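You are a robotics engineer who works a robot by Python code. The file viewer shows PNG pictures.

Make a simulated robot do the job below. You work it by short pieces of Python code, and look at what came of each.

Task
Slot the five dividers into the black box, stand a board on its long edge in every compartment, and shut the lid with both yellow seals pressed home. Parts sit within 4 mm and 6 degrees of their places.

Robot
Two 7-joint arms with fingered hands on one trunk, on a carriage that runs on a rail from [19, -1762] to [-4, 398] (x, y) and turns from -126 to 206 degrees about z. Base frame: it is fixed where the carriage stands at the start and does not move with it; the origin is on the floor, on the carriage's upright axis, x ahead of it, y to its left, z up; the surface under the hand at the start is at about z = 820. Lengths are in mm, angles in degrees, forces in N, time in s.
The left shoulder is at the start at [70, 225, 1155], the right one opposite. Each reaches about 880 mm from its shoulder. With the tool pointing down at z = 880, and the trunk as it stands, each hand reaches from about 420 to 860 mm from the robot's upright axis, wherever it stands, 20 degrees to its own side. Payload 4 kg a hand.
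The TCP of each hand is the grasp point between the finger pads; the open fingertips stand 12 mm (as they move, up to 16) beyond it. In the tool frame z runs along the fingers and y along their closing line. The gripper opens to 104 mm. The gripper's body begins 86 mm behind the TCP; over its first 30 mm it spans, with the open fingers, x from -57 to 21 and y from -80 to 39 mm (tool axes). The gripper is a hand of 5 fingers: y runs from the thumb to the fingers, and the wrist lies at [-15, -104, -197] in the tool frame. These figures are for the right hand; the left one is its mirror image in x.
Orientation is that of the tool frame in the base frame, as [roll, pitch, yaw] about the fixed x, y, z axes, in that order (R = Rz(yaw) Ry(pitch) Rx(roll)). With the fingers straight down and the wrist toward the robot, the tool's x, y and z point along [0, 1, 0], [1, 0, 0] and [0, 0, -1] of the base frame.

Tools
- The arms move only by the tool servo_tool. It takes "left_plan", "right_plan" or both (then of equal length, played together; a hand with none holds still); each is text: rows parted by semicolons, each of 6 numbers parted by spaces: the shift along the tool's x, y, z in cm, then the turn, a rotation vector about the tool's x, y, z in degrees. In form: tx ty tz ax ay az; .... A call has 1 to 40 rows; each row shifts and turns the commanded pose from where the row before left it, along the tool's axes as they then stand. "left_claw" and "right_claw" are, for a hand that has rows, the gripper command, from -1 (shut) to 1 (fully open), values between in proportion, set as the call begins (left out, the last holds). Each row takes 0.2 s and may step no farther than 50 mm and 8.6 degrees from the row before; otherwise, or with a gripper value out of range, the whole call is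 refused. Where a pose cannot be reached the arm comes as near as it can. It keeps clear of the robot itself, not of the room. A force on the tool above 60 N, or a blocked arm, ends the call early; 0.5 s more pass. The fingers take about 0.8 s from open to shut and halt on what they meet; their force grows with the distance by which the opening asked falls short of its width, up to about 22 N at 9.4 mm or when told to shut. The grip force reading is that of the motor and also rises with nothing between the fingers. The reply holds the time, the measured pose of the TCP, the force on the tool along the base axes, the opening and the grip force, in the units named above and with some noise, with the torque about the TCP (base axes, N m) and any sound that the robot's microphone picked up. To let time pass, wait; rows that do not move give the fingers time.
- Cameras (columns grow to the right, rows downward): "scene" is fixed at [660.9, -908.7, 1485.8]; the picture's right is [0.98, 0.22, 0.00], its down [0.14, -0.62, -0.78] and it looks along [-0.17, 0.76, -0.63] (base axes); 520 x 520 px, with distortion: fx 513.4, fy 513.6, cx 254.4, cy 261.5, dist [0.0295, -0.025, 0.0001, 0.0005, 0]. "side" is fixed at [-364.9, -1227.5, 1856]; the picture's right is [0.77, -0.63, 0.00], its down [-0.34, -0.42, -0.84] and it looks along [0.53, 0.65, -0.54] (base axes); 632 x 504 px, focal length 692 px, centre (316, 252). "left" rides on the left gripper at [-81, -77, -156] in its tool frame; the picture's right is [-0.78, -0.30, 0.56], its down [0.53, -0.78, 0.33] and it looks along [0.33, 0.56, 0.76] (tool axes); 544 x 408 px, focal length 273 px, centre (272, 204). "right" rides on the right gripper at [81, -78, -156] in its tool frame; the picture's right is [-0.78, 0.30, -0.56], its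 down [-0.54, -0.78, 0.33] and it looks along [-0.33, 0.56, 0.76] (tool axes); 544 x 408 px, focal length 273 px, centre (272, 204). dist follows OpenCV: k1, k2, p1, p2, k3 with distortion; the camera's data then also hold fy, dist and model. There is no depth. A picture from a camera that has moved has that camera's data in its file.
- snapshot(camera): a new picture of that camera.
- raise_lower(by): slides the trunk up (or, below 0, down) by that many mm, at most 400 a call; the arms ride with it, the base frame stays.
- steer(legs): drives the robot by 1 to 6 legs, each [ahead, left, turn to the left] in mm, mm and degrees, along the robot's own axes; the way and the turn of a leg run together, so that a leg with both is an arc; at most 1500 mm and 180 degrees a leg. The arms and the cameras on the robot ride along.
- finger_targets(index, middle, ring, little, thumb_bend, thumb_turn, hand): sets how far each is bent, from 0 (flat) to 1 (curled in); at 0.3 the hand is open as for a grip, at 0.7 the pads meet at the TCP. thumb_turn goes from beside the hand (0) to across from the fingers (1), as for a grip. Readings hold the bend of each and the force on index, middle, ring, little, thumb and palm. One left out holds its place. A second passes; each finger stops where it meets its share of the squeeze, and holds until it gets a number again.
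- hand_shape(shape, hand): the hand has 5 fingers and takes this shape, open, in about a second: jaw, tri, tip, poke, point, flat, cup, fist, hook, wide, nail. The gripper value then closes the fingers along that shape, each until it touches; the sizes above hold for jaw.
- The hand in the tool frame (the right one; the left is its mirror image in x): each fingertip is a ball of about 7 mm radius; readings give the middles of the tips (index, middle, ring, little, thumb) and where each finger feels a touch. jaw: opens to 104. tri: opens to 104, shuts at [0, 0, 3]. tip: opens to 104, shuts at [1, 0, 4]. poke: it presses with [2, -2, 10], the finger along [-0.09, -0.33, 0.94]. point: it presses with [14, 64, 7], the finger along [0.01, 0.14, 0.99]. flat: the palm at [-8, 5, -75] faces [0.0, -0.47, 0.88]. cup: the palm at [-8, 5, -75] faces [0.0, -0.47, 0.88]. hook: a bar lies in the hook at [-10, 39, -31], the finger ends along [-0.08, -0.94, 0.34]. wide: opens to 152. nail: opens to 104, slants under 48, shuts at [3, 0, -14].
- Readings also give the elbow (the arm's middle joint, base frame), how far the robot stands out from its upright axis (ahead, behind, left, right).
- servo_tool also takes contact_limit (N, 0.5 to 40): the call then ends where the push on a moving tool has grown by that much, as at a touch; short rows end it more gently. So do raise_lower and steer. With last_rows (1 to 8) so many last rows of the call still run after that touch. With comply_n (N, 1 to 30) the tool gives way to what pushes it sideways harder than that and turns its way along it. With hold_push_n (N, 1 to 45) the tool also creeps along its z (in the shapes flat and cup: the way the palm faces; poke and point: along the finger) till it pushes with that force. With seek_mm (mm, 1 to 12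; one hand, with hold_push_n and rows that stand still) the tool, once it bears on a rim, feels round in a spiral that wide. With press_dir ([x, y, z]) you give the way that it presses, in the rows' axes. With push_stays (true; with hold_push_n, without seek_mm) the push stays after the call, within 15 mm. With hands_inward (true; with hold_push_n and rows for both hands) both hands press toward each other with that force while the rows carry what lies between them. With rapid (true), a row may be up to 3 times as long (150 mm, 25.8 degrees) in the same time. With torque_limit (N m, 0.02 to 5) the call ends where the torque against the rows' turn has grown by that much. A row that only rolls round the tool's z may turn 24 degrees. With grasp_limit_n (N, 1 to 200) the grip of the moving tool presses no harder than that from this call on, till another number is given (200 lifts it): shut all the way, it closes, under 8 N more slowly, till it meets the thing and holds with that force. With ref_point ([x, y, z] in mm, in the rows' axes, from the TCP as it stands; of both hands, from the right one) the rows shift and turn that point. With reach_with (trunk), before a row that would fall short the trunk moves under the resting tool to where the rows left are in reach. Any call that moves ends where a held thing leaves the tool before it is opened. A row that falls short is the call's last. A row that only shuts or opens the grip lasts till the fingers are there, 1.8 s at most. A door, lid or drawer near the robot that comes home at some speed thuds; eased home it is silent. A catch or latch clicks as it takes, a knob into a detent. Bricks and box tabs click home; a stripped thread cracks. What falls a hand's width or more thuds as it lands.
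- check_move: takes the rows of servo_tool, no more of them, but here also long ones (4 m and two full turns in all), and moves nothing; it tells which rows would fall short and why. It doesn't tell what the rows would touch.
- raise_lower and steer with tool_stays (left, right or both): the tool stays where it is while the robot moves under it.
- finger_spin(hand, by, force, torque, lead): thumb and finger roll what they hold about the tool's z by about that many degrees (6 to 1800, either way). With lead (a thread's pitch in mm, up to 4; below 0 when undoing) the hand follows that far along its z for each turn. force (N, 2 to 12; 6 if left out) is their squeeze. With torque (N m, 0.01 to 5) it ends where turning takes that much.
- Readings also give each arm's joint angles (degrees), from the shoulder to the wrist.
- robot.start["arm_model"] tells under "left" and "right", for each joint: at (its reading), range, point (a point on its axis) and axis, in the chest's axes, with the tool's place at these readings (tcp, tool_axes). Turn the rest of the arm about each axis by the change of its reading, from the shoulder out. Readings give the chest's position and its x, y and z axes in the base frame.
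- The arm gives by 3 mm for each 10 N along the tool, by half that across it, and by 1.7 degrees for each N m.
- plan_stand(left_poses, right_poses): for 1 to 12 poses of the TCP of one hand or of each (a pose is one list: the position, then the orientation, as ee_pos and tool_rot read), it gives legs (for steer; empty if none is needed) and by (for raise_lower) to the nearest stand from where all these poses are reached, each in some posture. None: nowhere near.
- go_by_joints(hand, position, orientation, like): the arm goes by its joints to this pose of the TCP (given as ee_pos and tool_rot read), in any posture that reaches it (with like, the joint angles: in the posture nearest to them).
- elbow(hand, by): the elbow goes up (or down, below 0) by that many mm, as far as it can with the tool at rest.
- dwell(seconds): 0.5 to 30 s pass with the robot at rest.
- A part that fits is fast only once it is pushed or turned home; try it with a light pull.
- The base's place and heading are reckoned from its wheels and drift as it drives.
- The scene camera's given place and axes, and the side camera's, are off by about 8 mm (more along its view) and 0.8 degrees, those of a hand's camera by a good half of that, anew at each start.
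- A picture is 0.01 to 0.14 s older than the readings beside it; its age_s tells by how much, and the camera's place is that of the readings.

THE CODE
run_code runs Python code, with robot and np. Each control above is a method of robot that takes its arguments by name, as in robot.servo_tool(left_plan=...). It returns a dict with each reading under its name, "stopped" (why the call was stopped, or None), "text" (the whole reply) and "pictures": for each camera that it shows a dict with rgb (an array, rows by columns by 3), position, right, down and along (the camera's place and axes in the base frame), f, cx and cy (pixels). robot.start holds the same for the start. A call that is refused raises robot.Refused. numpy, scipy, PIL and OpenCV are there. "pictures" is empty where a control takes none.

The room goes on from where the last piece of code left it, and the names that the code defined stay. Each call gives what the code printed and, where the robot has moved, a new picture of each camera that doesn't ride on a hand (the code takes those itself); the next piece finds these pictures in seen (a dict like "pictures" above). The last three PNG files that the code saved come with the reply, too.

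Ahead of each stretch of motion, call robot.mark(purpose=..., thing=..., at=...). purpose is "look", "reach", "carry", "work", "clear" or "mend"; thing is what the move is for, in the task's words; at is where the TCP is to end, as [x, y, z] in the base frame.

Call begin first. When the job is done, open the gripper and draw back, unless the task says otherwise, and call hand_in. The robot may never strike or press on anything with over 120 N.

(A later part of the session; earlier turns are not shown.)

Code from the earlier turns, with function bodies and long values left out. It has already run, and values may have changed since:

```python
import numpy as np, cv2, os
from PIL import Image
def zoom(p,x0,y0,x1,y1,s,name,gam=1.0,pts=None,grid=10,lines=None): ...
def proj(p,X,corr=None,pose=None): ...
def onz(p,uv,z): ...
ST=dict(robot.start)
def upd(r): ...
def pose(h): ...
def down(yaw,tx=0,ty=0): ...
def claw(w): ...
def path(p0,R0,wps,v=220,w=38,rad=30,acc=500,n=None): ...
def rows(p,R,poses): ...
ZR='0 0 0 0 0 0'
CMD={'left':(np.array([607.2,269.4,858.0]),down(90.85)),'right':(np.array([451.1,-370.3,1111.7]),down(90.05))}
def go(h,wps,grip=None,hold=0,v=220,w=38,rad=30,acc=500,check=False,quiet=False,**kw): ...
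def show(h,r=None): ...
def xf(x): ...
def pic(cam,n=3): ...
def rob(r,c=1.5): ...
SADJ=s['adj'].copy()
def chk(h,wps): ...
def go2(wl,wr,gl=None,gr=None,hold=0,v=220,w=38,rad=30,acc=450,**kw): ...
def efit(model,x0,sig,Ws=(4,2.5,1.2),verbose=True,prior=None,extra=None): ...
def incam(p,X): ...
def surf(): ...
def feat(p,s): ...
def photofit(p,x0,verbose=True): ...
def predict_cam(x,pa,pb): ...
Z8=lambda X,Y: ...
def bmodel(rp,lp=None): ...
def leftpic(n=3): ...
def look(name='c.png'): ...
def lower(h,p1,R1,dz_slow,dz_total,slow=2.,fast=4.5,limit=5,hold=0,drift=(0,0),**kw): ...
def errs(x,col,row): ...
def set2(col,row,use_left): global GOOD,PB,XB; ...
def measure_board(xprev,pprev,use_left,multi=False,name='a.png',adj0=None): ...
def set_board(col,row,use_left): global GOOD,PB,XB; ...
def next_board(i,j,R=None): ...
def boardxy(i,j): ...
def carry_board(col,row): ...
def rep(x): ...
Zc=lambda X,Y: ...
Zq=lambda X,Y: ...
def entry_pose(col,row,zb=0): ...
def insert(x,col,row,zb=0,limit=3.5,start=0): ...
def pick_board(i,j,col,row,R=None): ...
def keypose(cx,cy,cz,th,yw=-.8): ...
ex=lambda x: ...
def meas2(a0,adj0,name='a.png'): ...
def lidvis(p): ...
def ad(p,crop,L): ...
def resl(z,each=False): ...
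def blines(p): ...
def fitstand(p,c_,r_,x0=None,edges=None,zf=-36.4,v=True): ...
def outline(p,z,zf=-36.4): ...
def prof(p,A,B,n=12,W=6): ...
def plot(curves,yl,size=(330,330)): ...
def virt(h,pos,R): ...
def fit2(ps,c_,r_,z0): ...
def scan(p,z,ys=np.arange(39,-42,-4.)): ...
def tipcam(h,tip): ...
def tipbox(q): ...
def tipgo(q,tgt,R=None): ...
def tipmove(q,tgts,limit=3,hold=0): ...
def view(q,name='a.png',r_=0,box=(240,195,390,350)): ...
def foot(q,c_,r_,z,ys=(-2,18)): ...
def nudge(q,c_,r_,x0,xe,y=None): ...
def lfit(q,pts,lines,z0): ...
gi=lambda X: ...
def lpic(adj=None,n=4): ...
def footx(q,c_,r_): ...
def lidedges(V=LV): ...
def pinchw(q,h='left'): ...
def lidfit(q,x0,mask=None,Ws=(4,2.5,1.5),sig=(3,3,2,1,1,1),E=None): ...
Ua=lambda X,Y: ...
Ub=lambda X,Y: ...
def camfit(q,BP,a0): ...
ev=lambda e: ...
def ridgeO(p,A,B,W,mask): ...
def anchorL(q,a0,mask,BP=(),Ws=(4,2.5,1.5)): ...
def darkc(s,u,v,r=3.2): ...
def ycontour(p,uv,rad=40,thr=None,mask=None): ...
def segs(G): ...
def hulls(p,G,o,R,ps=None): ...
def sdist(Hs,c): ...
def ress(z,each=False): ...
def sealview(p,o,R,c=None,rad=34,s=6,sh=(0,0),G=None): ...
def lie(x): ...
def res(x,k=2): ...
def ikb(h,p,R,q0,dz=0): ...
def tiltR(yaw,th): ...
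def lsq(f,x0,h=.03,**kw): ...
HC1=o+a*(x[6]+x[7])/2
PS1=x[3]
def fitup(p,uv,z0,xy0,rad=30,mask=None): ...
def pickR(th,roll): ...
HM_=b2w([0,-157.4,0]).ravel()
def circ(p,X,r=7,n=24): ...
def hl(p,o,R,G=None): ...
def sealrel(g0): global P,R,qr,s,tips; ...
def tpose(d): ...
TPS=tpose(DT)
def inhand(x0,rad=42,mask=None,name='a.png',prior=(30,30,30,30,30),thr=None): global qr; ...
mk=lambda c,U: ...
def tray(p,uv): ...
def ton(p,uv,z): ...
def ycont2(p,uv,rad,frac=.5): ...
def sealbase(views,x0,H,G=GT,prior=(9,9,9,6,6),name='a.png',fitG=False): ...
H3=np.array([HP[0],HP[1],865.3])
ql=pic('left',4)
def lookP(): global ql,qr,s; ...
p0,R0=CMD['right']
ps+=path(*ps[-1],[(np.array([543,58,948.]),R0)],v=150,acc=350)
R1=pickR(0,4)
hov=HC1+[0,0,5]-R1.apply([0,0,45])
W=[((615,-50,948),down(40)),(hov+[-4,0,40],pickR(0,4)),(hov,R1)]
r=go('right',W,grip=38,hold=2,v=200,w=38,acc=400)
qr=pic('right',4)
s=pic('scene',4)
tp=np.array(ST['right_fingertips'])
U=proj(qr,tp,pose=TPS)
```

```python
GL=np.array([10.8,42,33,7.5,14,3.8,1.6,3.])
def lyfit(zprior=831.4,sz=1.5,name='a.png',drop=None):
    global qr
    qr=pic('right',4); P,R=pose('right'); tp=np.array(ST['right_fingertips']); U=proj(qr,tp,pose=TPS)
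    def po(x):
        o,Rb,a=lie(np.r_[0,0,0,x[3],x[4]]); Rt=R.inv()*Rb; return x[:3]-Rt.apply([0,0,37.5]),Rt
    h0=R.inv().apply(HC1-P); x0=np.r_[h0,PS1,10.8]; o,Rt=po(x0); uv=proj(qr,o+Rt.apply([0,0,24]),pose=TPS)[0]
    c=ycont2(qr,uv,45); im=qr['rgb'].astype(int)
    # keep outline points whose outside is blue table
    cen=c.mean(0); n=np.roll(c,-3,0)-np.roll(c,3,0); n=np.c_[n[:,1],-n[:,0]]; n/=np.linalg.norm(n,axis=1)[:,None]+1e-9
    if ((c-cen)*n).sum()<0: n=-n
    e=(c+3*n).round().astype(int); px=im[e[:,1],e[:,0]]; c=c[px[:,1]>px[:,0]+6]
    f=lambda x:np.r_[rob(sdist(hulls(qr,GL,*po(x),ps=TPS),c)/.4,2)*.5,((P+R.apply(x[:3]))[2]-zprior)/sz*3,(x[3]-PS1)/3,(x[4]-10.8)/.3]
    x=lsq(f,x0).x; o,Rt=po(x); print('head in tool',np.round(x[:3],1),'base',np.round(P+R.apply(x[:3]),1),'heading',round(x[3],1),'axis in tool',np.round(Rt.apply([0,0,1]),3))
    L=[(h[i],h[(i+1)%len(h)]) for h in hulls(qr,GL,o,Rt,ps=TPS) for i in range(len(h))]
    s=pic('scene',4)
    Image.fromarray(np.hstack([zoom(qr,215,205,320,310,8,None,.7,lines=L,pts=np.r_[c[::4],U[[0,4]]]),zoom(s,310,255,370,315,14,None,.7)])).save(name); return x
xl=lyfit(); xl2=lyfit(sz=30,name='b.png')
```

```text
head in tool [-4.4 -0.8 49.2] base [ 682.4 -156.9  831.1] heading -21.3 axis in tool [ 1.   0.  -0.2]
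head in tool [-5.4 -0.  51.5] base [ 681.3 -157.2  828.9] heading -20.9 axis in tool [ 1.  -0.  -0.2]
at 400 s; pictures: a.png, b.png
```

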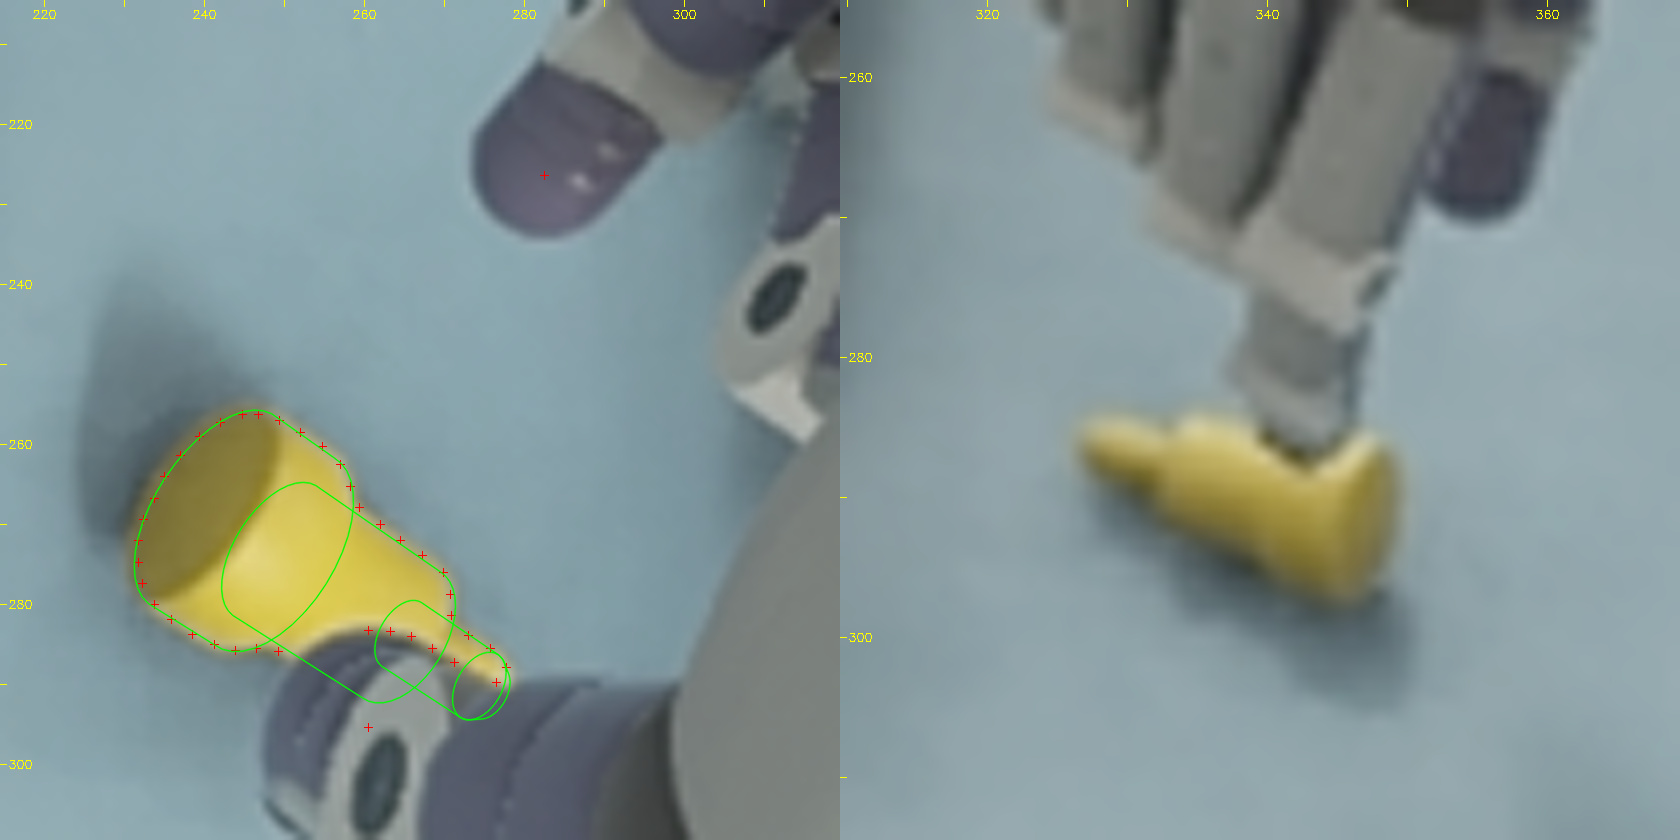

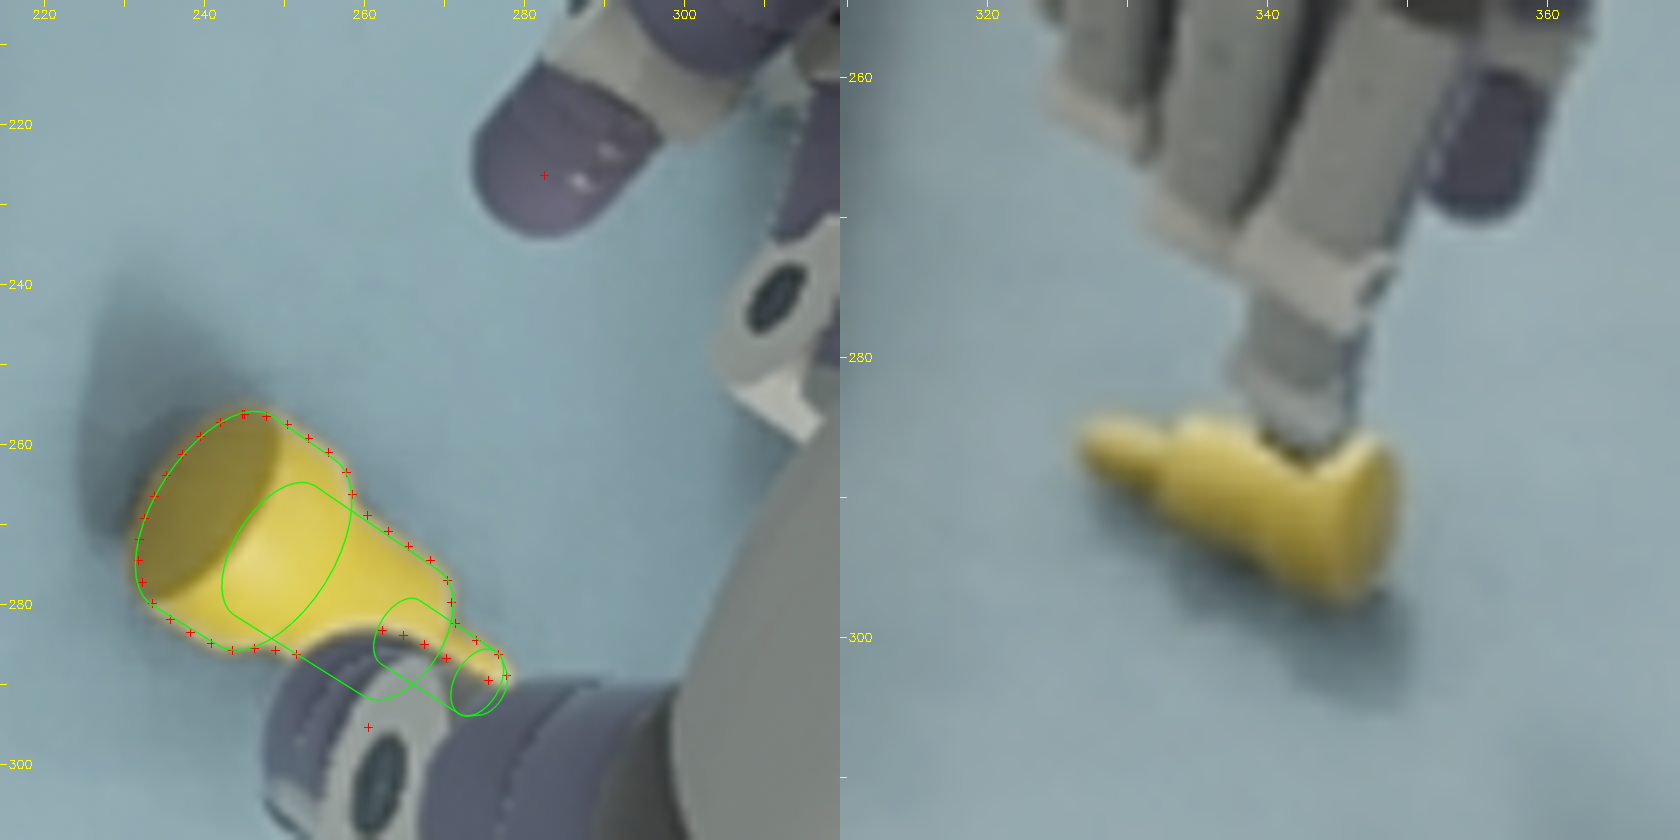

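```python
p0,R0=CMD['right']; tgt=p0+R0.apply([-4.0,0,44.3]); print(tgt); print(chk('right',[(tgt,R0),(tgt-[0,0,3],R0)]).split('\n')[0])
robot.mark(purpose='reach',thing='first yellow seal (lying)',at=tgt.round(1).tolist())
ps=[(p0+R0.apply([-4*min(1,d/18),0,d]),R0) for d in (3,8,13,18,23,28,32,35.5,38.5,41,43,44.3)]
r=upd(robot.servo_tool(right_plan='; '.join(rows(p0,R0,ps)+[ZR]),contact_limit=3)); show('right',r)
CMD['right']=ps[-1] if r['stopped'] is None else pose('right')
print(ST['right_fingertips'],ST['right_joint angles'],ST['right_touch'] if 'right_touch' in r else None)
xl=lyfit()
```

```text
[ 680.6 -159.1  837.1]
every row is in reach
right t 403.0 pos [679.8, -157.6, 837.2] rot [-176.0, 0.1, -20.3] F [0.4, 0.1, -0.3] T [-0.01, 0.03, 0.0] w 33.7 ff [0.0, 0.0, 0.1, 0.0, 0.0, 0.1] stop None
[[-0.3, 24.8, 4.4], [-9.1, -4.1, -47.4], [-24.9, -6.9, -55.0], [-35.2, -8.8, -60.6], [-0.4, -26.5, 3.4]] [81.9, -4.3, -100.4, 20.0, -106.9, 102.7, -45.7] None
head in tool [ 1.  -0.9  6.6] base [ 681.2 -156.7  830.6] heading -21.4 axis in tool [ 1.   0.  -0.2]
at 403 s; pictures: scene, side, a.png
```

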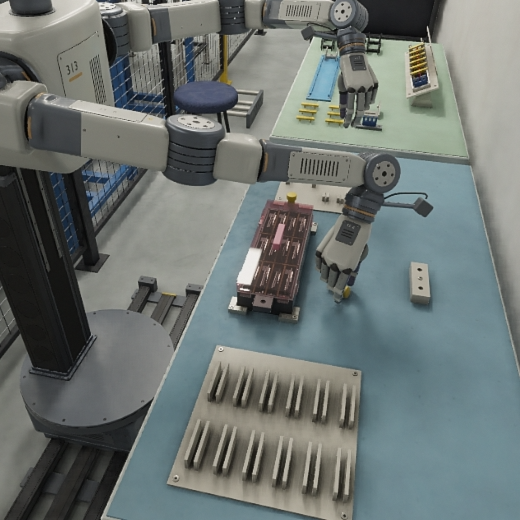

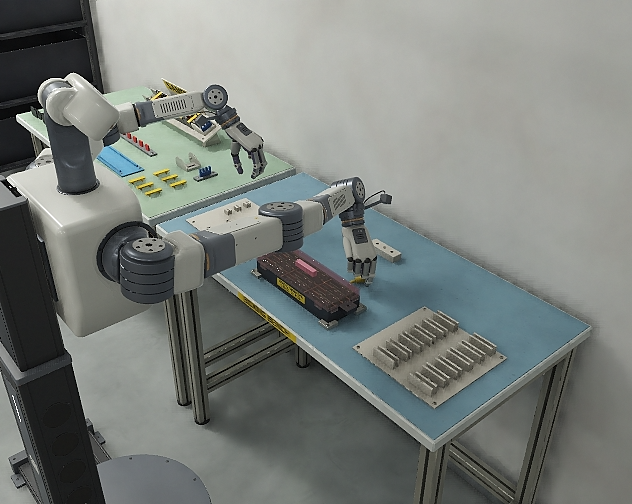

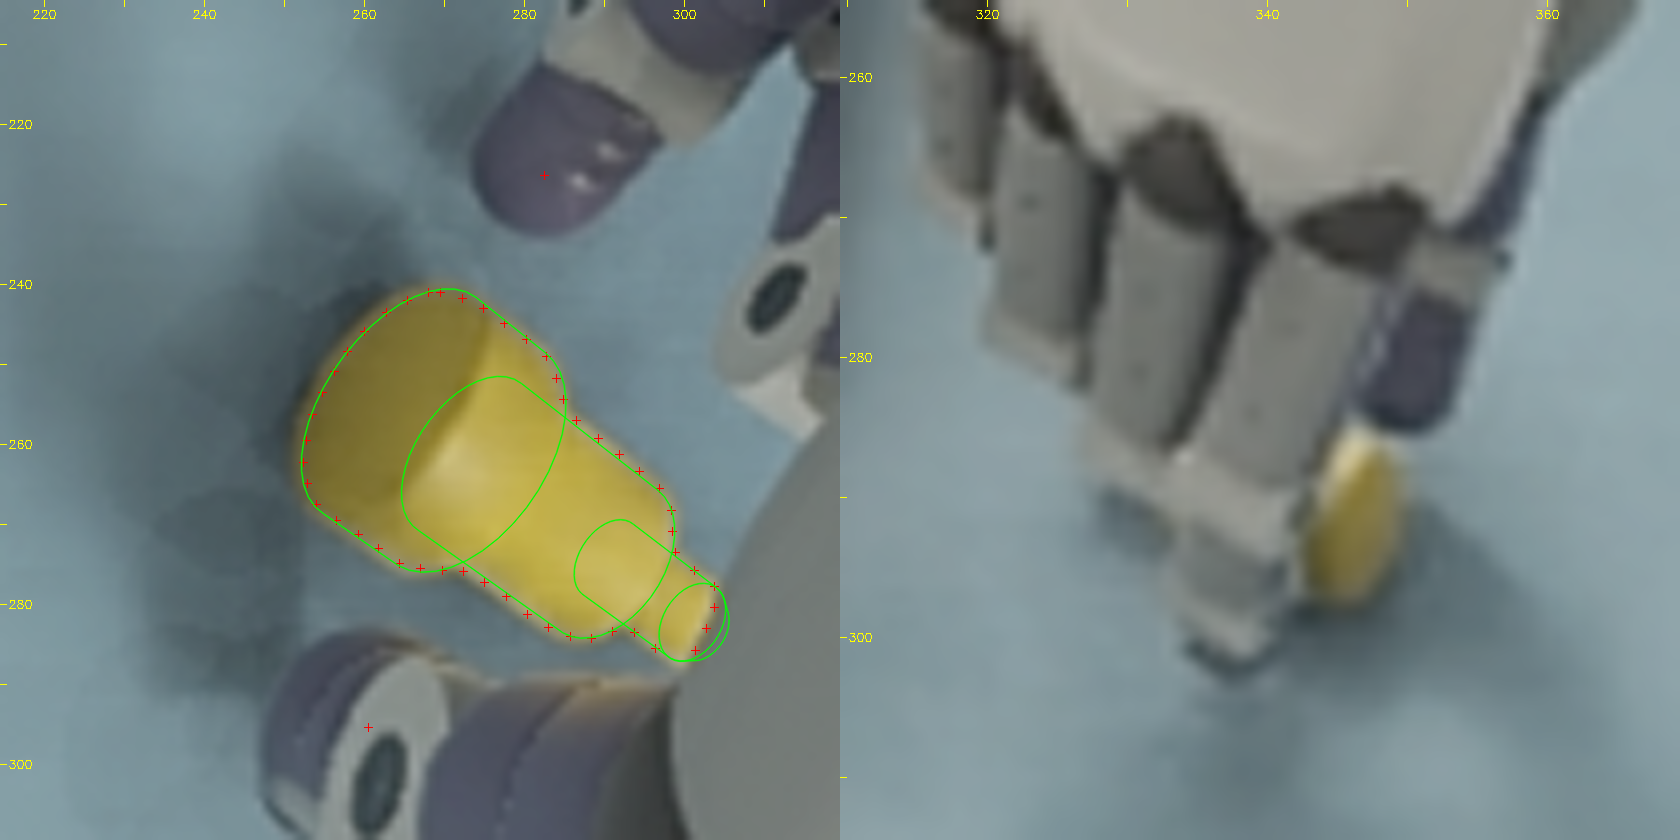

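```python
p0,R0=CMD['right']; tgt=p0+R0.apply([1.0,0,2.6])
robot.mark(purpose='reach',thing='first yellow seal (lying)',at=tgt.round(1).tolist())
ps=[(p0+(tgt-p0)*.55,R0),(tgt,R0)]
r=upd(robot.servo_tool(right_plan='; '.join(rows(p0,R0,ps)+[ZR]*8),right_claw=-1,grasp_limit_n=6)); show('right',r); CMD['right']=ps[-1]
print(ST['right_fingertips'],ST['right_touch'])
xl=lyfit()
```

```text
right t 405.2 pos [683.2, -158.1, 837.1] rot [-176.0, 0.0, -20.5] F [-0.1, -0.6, 0.2] T [0.01, -0.01, 0.0] w 15.9 ff [6.8, 0.0, 0.0, 0.0, 6.8, 0.0] stop None
[[1.0, 15.4, 3.8], [-7.8, -2.9, -57.9], [-24.8, -5.5, -63.6], [-36.6, -6.5, -70.2], [0.7, -15.9, 3.1]] [[0.8, 10.8, 4.7], None, None, None, [0.0, -10.3, 2.9]]
head in tool [-0.1  1.8  5.2] base [ 682.6 -159.4  831.8] heading -21.5 axis in tool [ 1.   0.  -0.2]
at 405 s; pictures: scene, side, a.png
```

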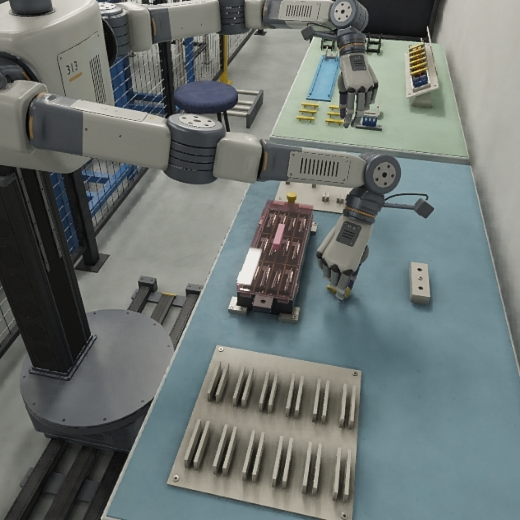

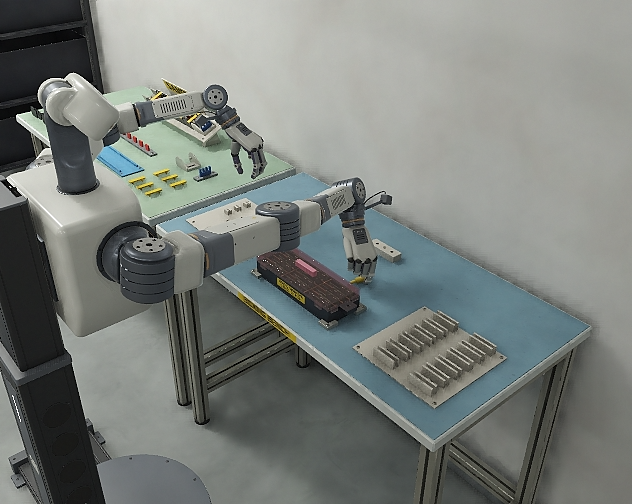

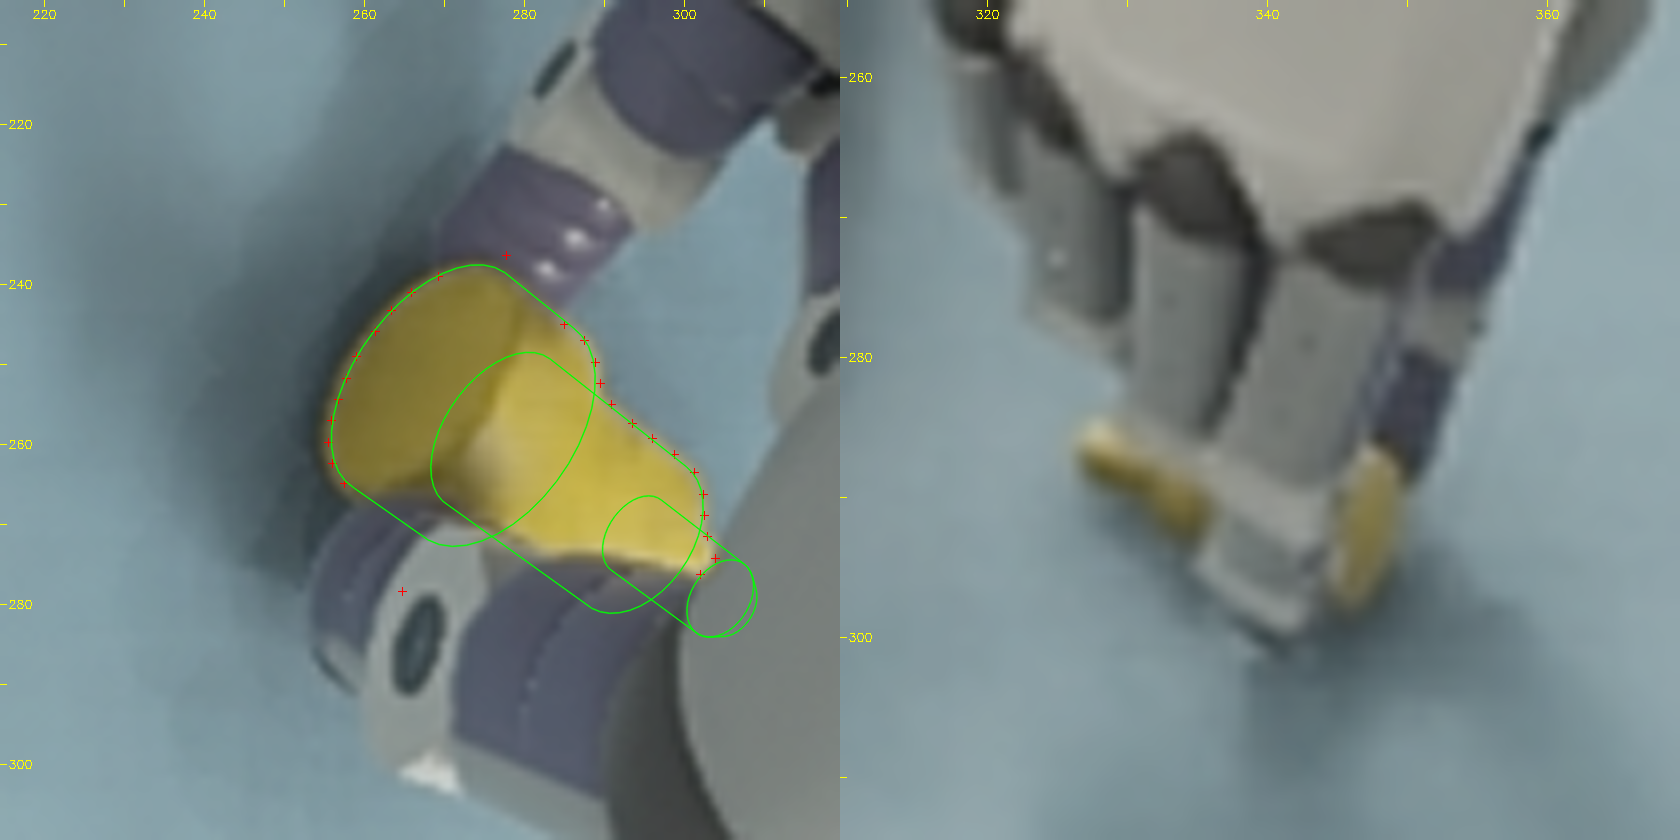

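```python
p0,R0=CMD['right']; AXT=np.array([np.cos(np.radians(10.8)),0,-np.sin(np.radians(10.8))]); TIPT=np.array([1.2,.3,3.5])-37.5*AXT
R2=tiltR(80,79.2); HM3=np.array([HM_[0],HM_[1],865.3]); tgt=HM3+[0,0,26]-R2.apply(TIPT); print(tgt,R2.apply(AXT))
robot.mark(purpose='carry',thing='first yellow seal',at=tgt.round(1).tolist())
ps=[(p0,R0)]*2+[(p0+[0,0,d],R0) for d in (5,13,24,36)]
r=upd(robot.servo_tool(right_plan='; '.join(rows(p0,R0,ps)),grasp_limit_n=18)); show('right',r); CMD['right']=ps[-1]
print(ST['right_fingertips'],ST['right_touch'])
HC1_=HC1.copy(); HC1=pose('right')[0]+pose('right')[1].apply([1,.3,3.5]); xl=lyfit(zprior=HC1[2]); HC1=HC1_
W=[(ps[-1][0]+[-6,-14,40],None),((620,-262,948),tiltR(30,40)),(tgt+[8,-6,14],tiltR(76,74)),(tgt,R2)]
print(go('right',W,check=True,v=170,w=36,acc=350).split('\n')[0], len(path(*CMD['right'],W,170,36,30,350)))
```

```text
[ 540.7 -258.2  928.3] [-0. -0.  1.]
right t 406.9 pos [681.5, -155.6, 870.9] rot [-176.0, 0.0, -20.5] F [-0.2, -0.2, 0.5] T [-0.02, 0.03, 0.0] w 13.2 ff [17.3, 0.1, 0.0, 0.0, 17.1, 0.0] stop None
[[-0.7, 14.7, 4.1], [-7.4, -3.0, -58.7], [-25.2, -4.5, -64.5], [-36.4, -5.2, -70.2], [4.7, -14.5, 2.4]] [[1.6, 11.0, 4.4], None, None, None, [3.3, -10.1, 3.3]]
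head in tool [2.6 1.1 3.6] base [ 683.6 -157.3  867.2] heading -32.8 axis in tool [ 1.   0.2 -0.2]
every row is in reach 22
at 407 s; pictures: scene, side, a.png
```

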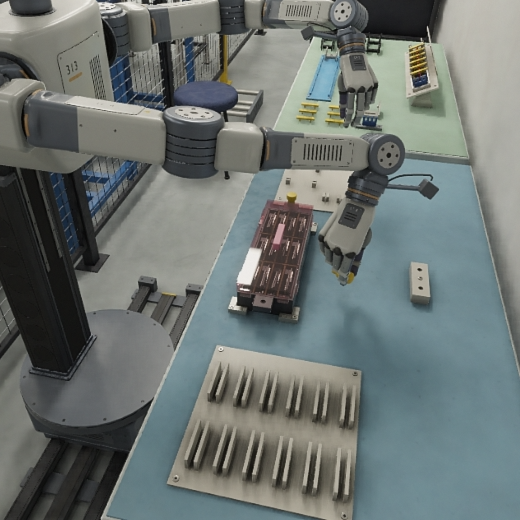

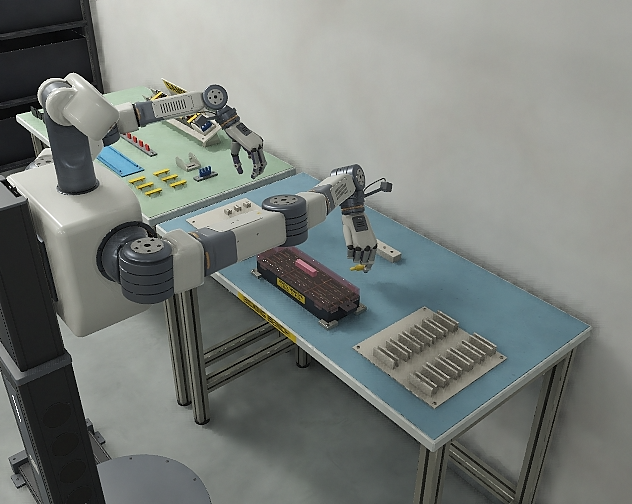

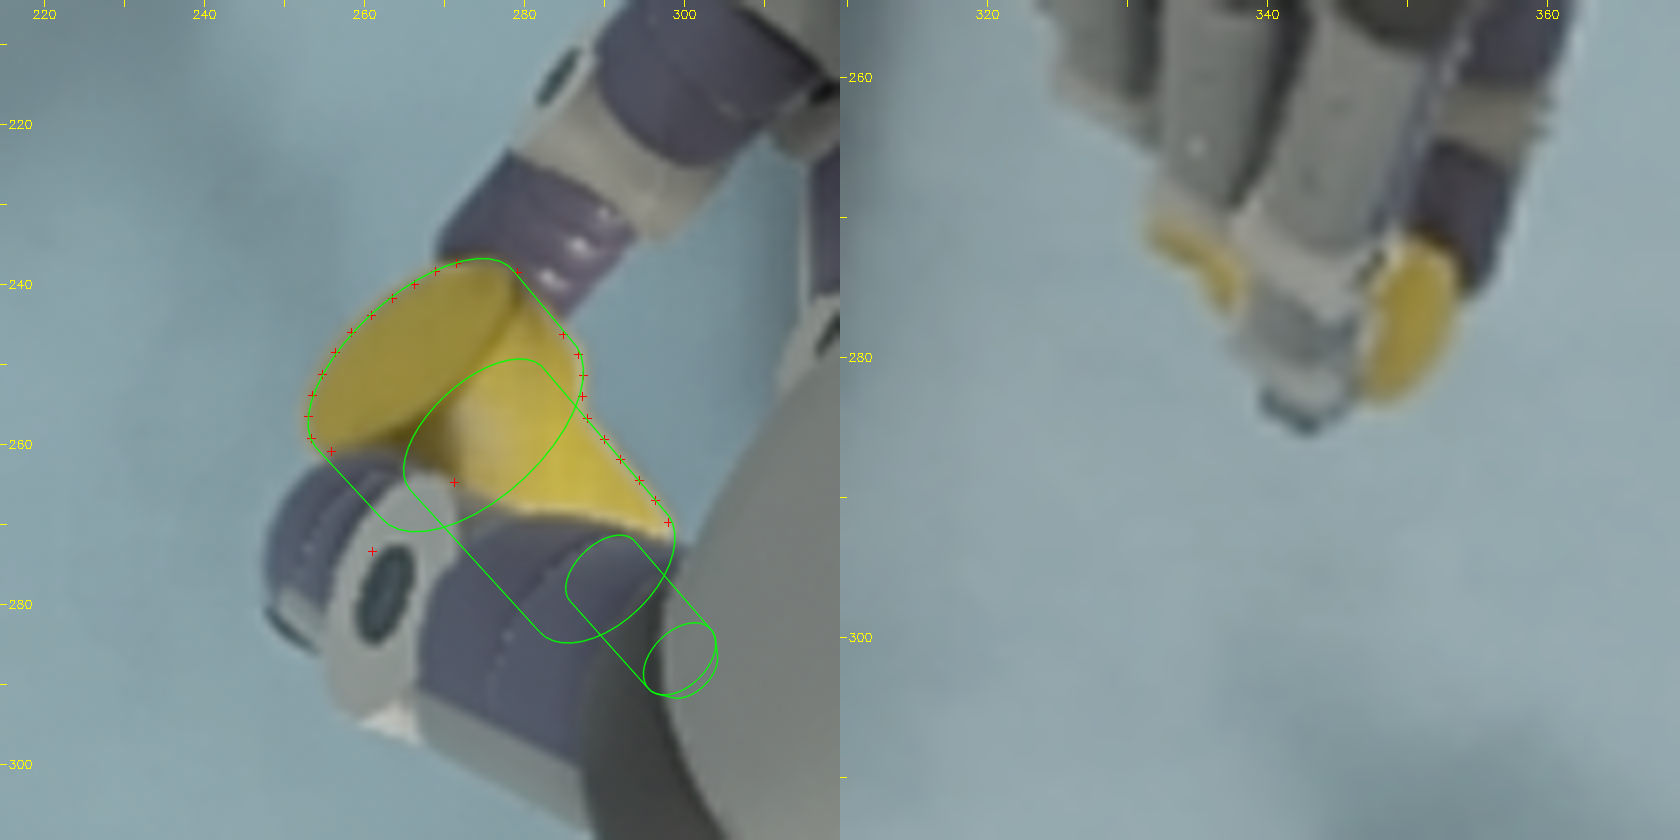

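```python
robot.mark(purpose='mend',thing='first yellow seal: ease the pinch',at=CMD['right'][0].round(1).tolist())
r=upd(robot.servo_tool(right_plan='; '.join([ZR]*2),grasp_limit_n=9)); show('right',r)
print(ST['right_fingertips'],ST['right_touch'])
HC1=pose('right')[0]+pose('right')[1].apply([1,.3,3.5]); xl=lyfit(zprior=HC1[2]); HC1=HC1_
```

```text
right t 407.9 pos [681.4, -155.6, 871.0] rot [-176.0, 0.0, -20.5] F [-0.8, -0.2, -0.2] T [0.02, 0.0, -0.02] w 14.5 ff [10.3, 0.0, 0.1, 0.1, 10.2, 0.0] stop None
[[0.8, 14.4, 3.9], [-7.4, -3.0, -58.7], [-25.2, -4.5, -64.5], [-36.4, -5.2, -70.2], [0.6, -14.7, 3.2]] [[1.3, 11.0, 3.8], None, None, None, [0.8, -9.7, 3.7]]
head in tool [0.7 0.8 3.7] base [ 681.8 -156.3  867.2] heading -22.0 axis in tool [ 1.   0.  -0.2]
at 408 s; pictures: scene, side, a.png
```

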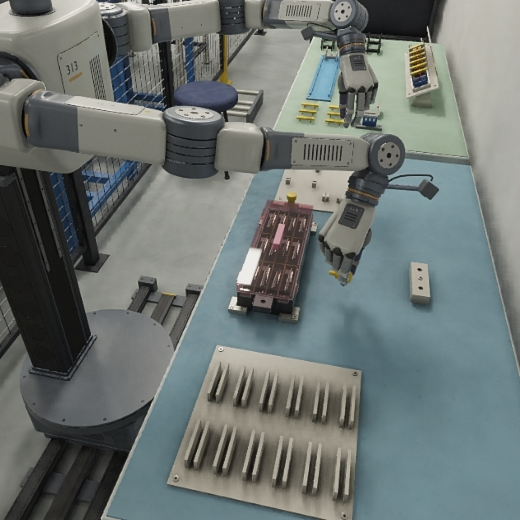

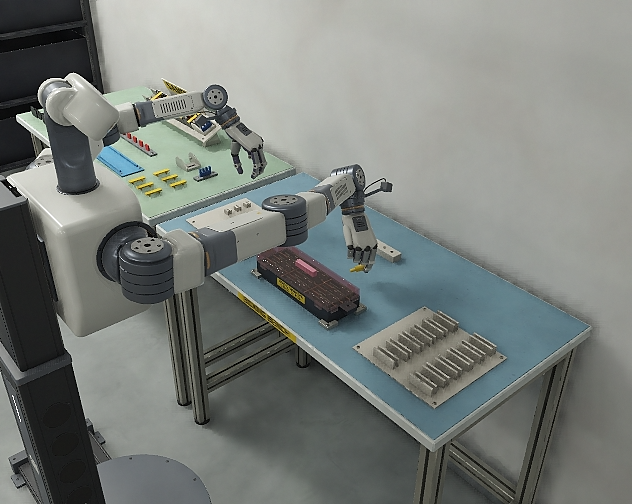

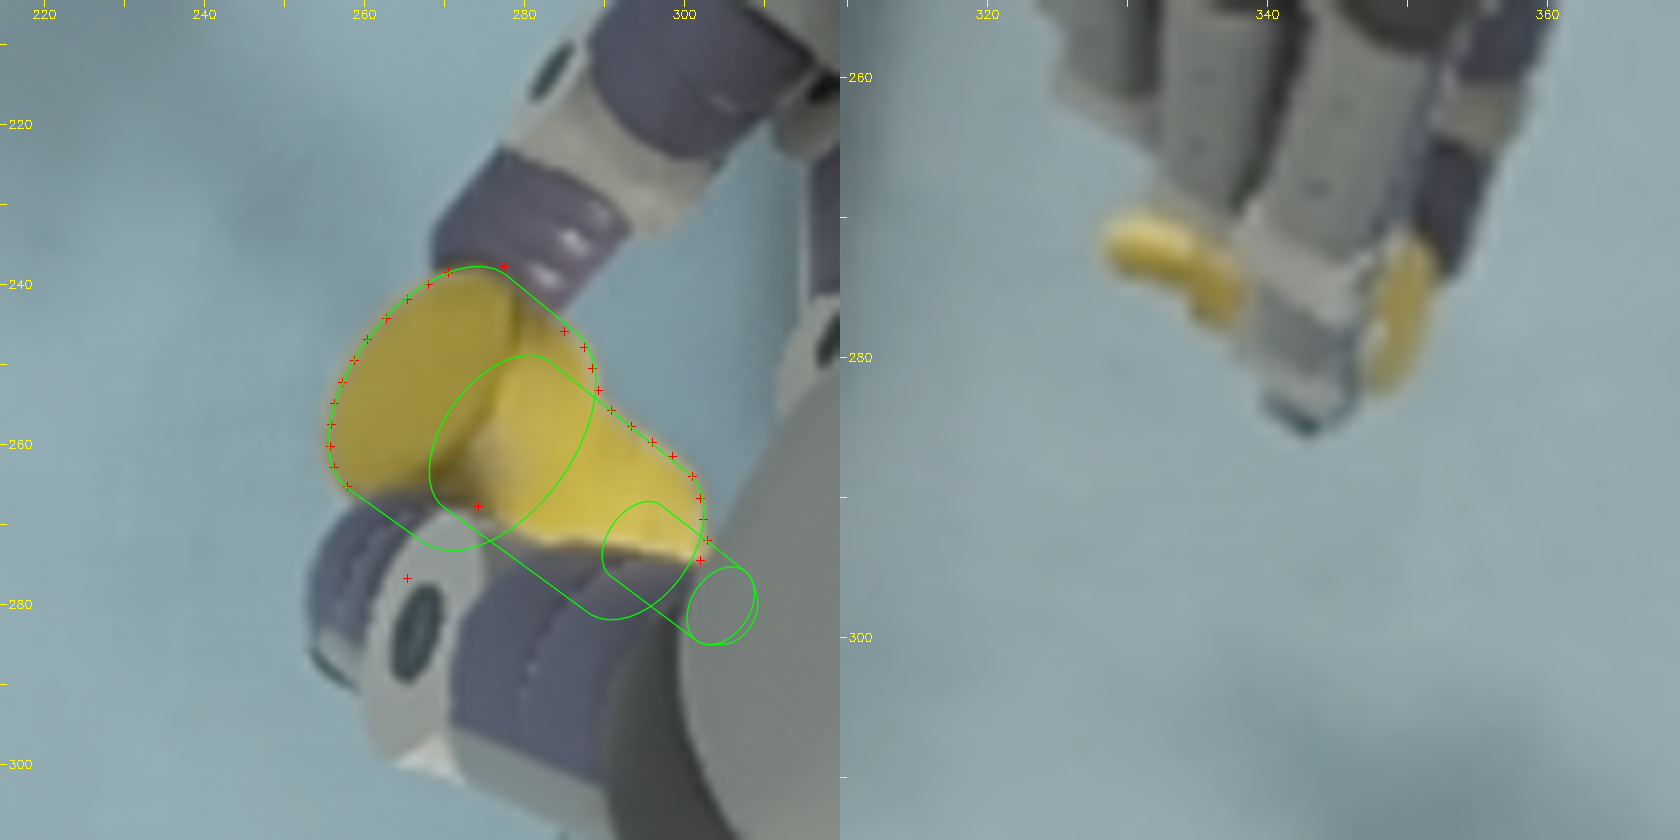

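```python
robot.mark(purpose='carry',thing='first yellow seal',at=tgt.round(1).tolist())
r=go('right',W,v=170,w=36,acc=350,hold=2)
print(ST['right_fingertips'],ST['right_touch'],ST['right_joint angles'],ST['right_elbow'], (pose('right')[1].inv()*R2).as_rotvec(degrees=True))
qr=pic('right',4); s=pic('scene',4); s['adj']=SADJ; sd=pic('side',4); ql=pic('left',4)
Image.fromarray(np.hstack([qr['rgb'],ql['rgb']])).resize((1632,612)).save('b.png')
u,v=proj(sd,HM3+[0,0,35])[0].astype(int)
Image.fromarray(np.hstack([zoom(s,225,250,305,330,10,None,.7),zoom(sd,u-40,v-40,u+40,v+40,10,None,.7)])).save('a.png')
```

```text
right t 412.8 pos [540.9, -257.4, 928.6] rot [-179.1, -79.2, 79.3] F [0.1, 0.6, -0.4] T [0.0, 0.05, 0.01] w 13.4 ff [8.7, 0.1, 0.0, 0.1, 8.6, 0.1] stop None
[[-0.7, 14.6, 3.3], [-7.4, -3.0, -58.7], [-25.2, -4.5, -64.5], [-36.4, -5.2, -70.2], [-1.3, -15.4, 3.4]] [[0.2, 10.6, 3.4], None, None, None, [-0.8, -10.9, 3.4]] [40.5, 76.6, -68.5, 102.4, -154.1, -21.0, -53.7] [138.9, -551.4, 1086.1] [-0.2 -0.  -0.1]
at 413 s; pictures: scene, side, b.png, a.png
```

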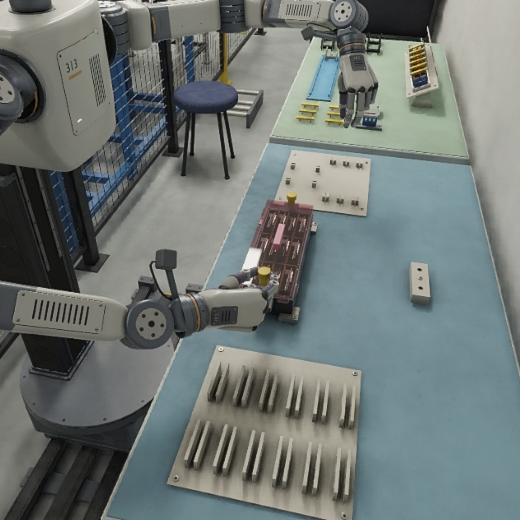

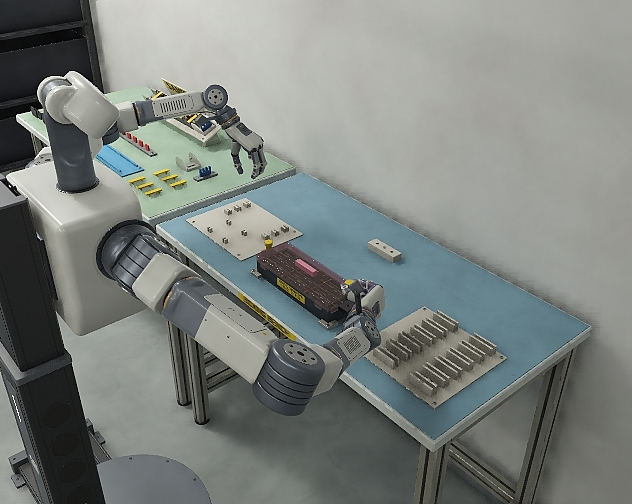

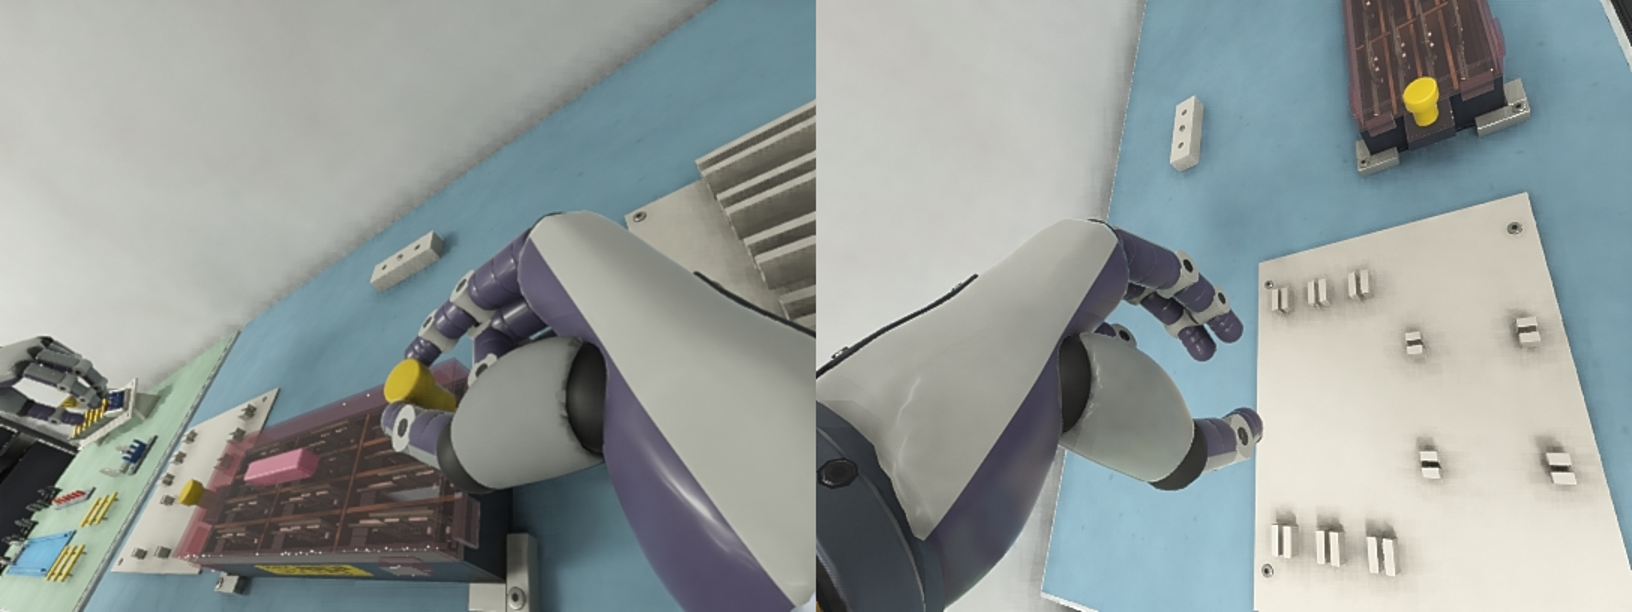

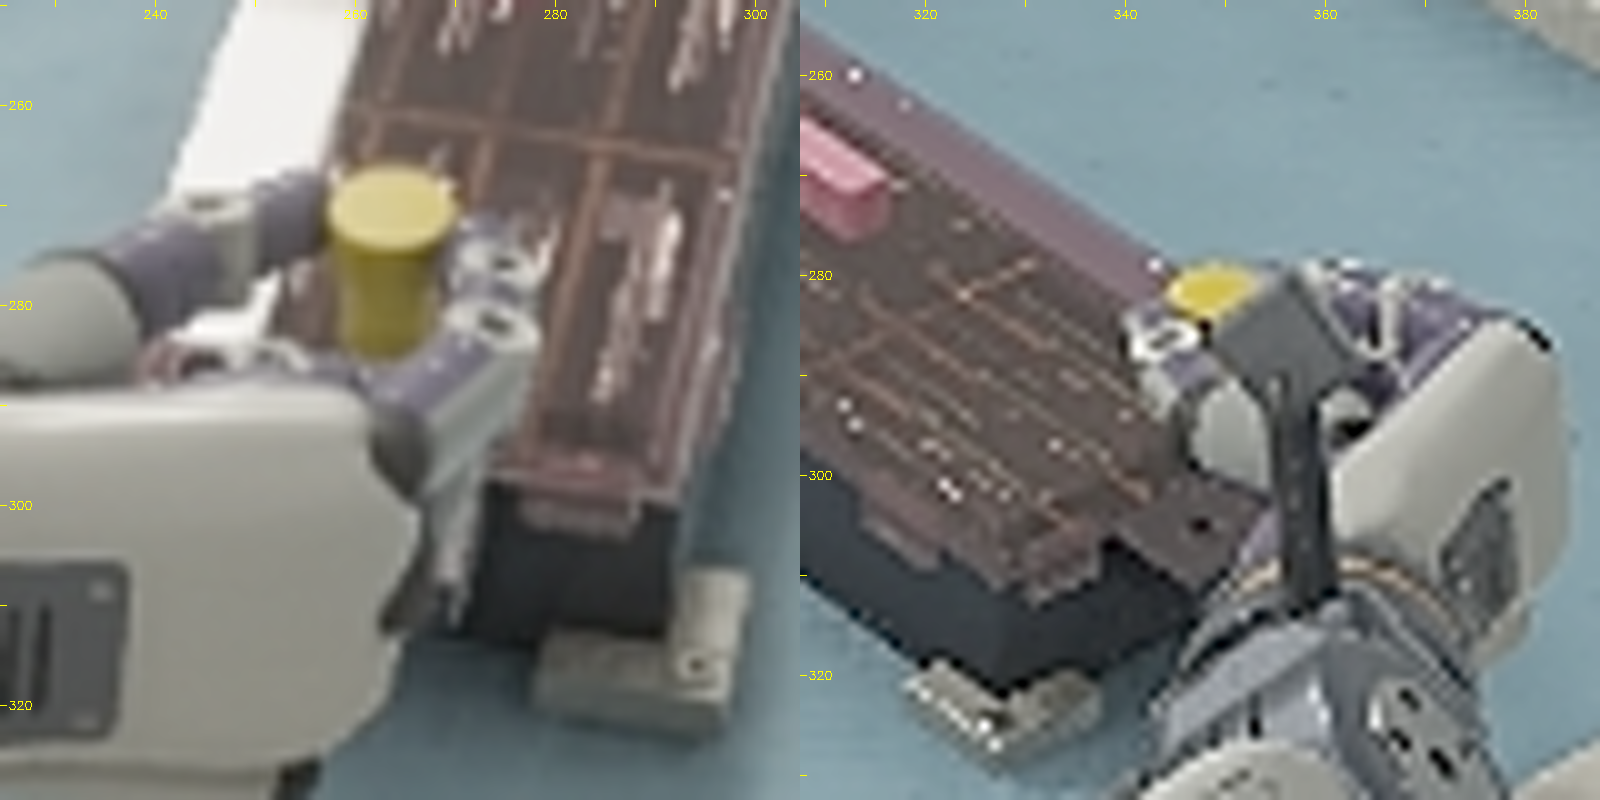

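```python
shM=np.array([262.6,301.])-proj(s,HM3)[0]; P,R=pose('right')
print('head top by scene at z',[np.round(onz(s,np.array([263.7,270.3])-shM,z)-HM3,1) for z in (931,933,935)], 'FK',np.round(P+R.apply(TIPT)-HM3,1))
WL=[((628,60,965),down(15)),((625,-148,945),down(5))]
print(go('left',WL,check=True).split('\n')[0])
tr=CMD['right'][0]+[0,0,-13]
robot.mark(purpose='reach',thing='first yellow seal (left hand comes to press it; its camera sees the pin on the way)',at=[625,-148,945])
r=go2(WL,[(tr,None)],gl=38,hold=2,v=220,acc=400)
qr=pic('right',4); s=pic('scene',4); s['adj']=SADJ; sd=pic('side',4); ql=pic('left',4)
Image.fromarray(np.hstack([qr['rgb'],ql['rgb']])).resize((1632,612)).save('b.png')
u,v=proj(ql,HM3+[0,0,25])[0].astype(int); print(proj(ql,HM3),proj(sd,HM3),proj(qr,HM3))
Image.fromarray(np.hstack([zoom(ql,u-40,v-40,u+40,v+40,10,None,.7),zoom(sd,328,275,368,315,20,None,.7)])).save('a.png')
```

```text
head top by scene at z [array([-1.2,  5.6, 65.7]), array([-0.8,  3.2, 67.7]), array([-0.3,  0.8, 69.7])] FK [ 0.1  0.8 26.3]
every row is in reach
left t 416.0 pos [624.0, -147.3, 947.6] rot [-179.9, -0.4, 4.7] F [0.2, -0.1, 0.3] T [0.0, 0.03, -0.01] w 37.7 ff [0.0, 0.0, 0.0, 0.0, 0.0, 0.0] stop None
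right t 416.0 pos [541.9, -257.0, 917.5] rot [-179.1, -79.2, 79.3] F [-0.1, -1.0, -0.3] T [-0.06, -0.02, 0.01] w 13.4 ff [8.8, 0.1, 0.0, 0.1, 8.6, 0.1] stop None
[[355.9 138.2]] [[348.  305.5]] [[316.3 291.3]]
at 416 s; pictures: scene, side, b.png, a.png
```

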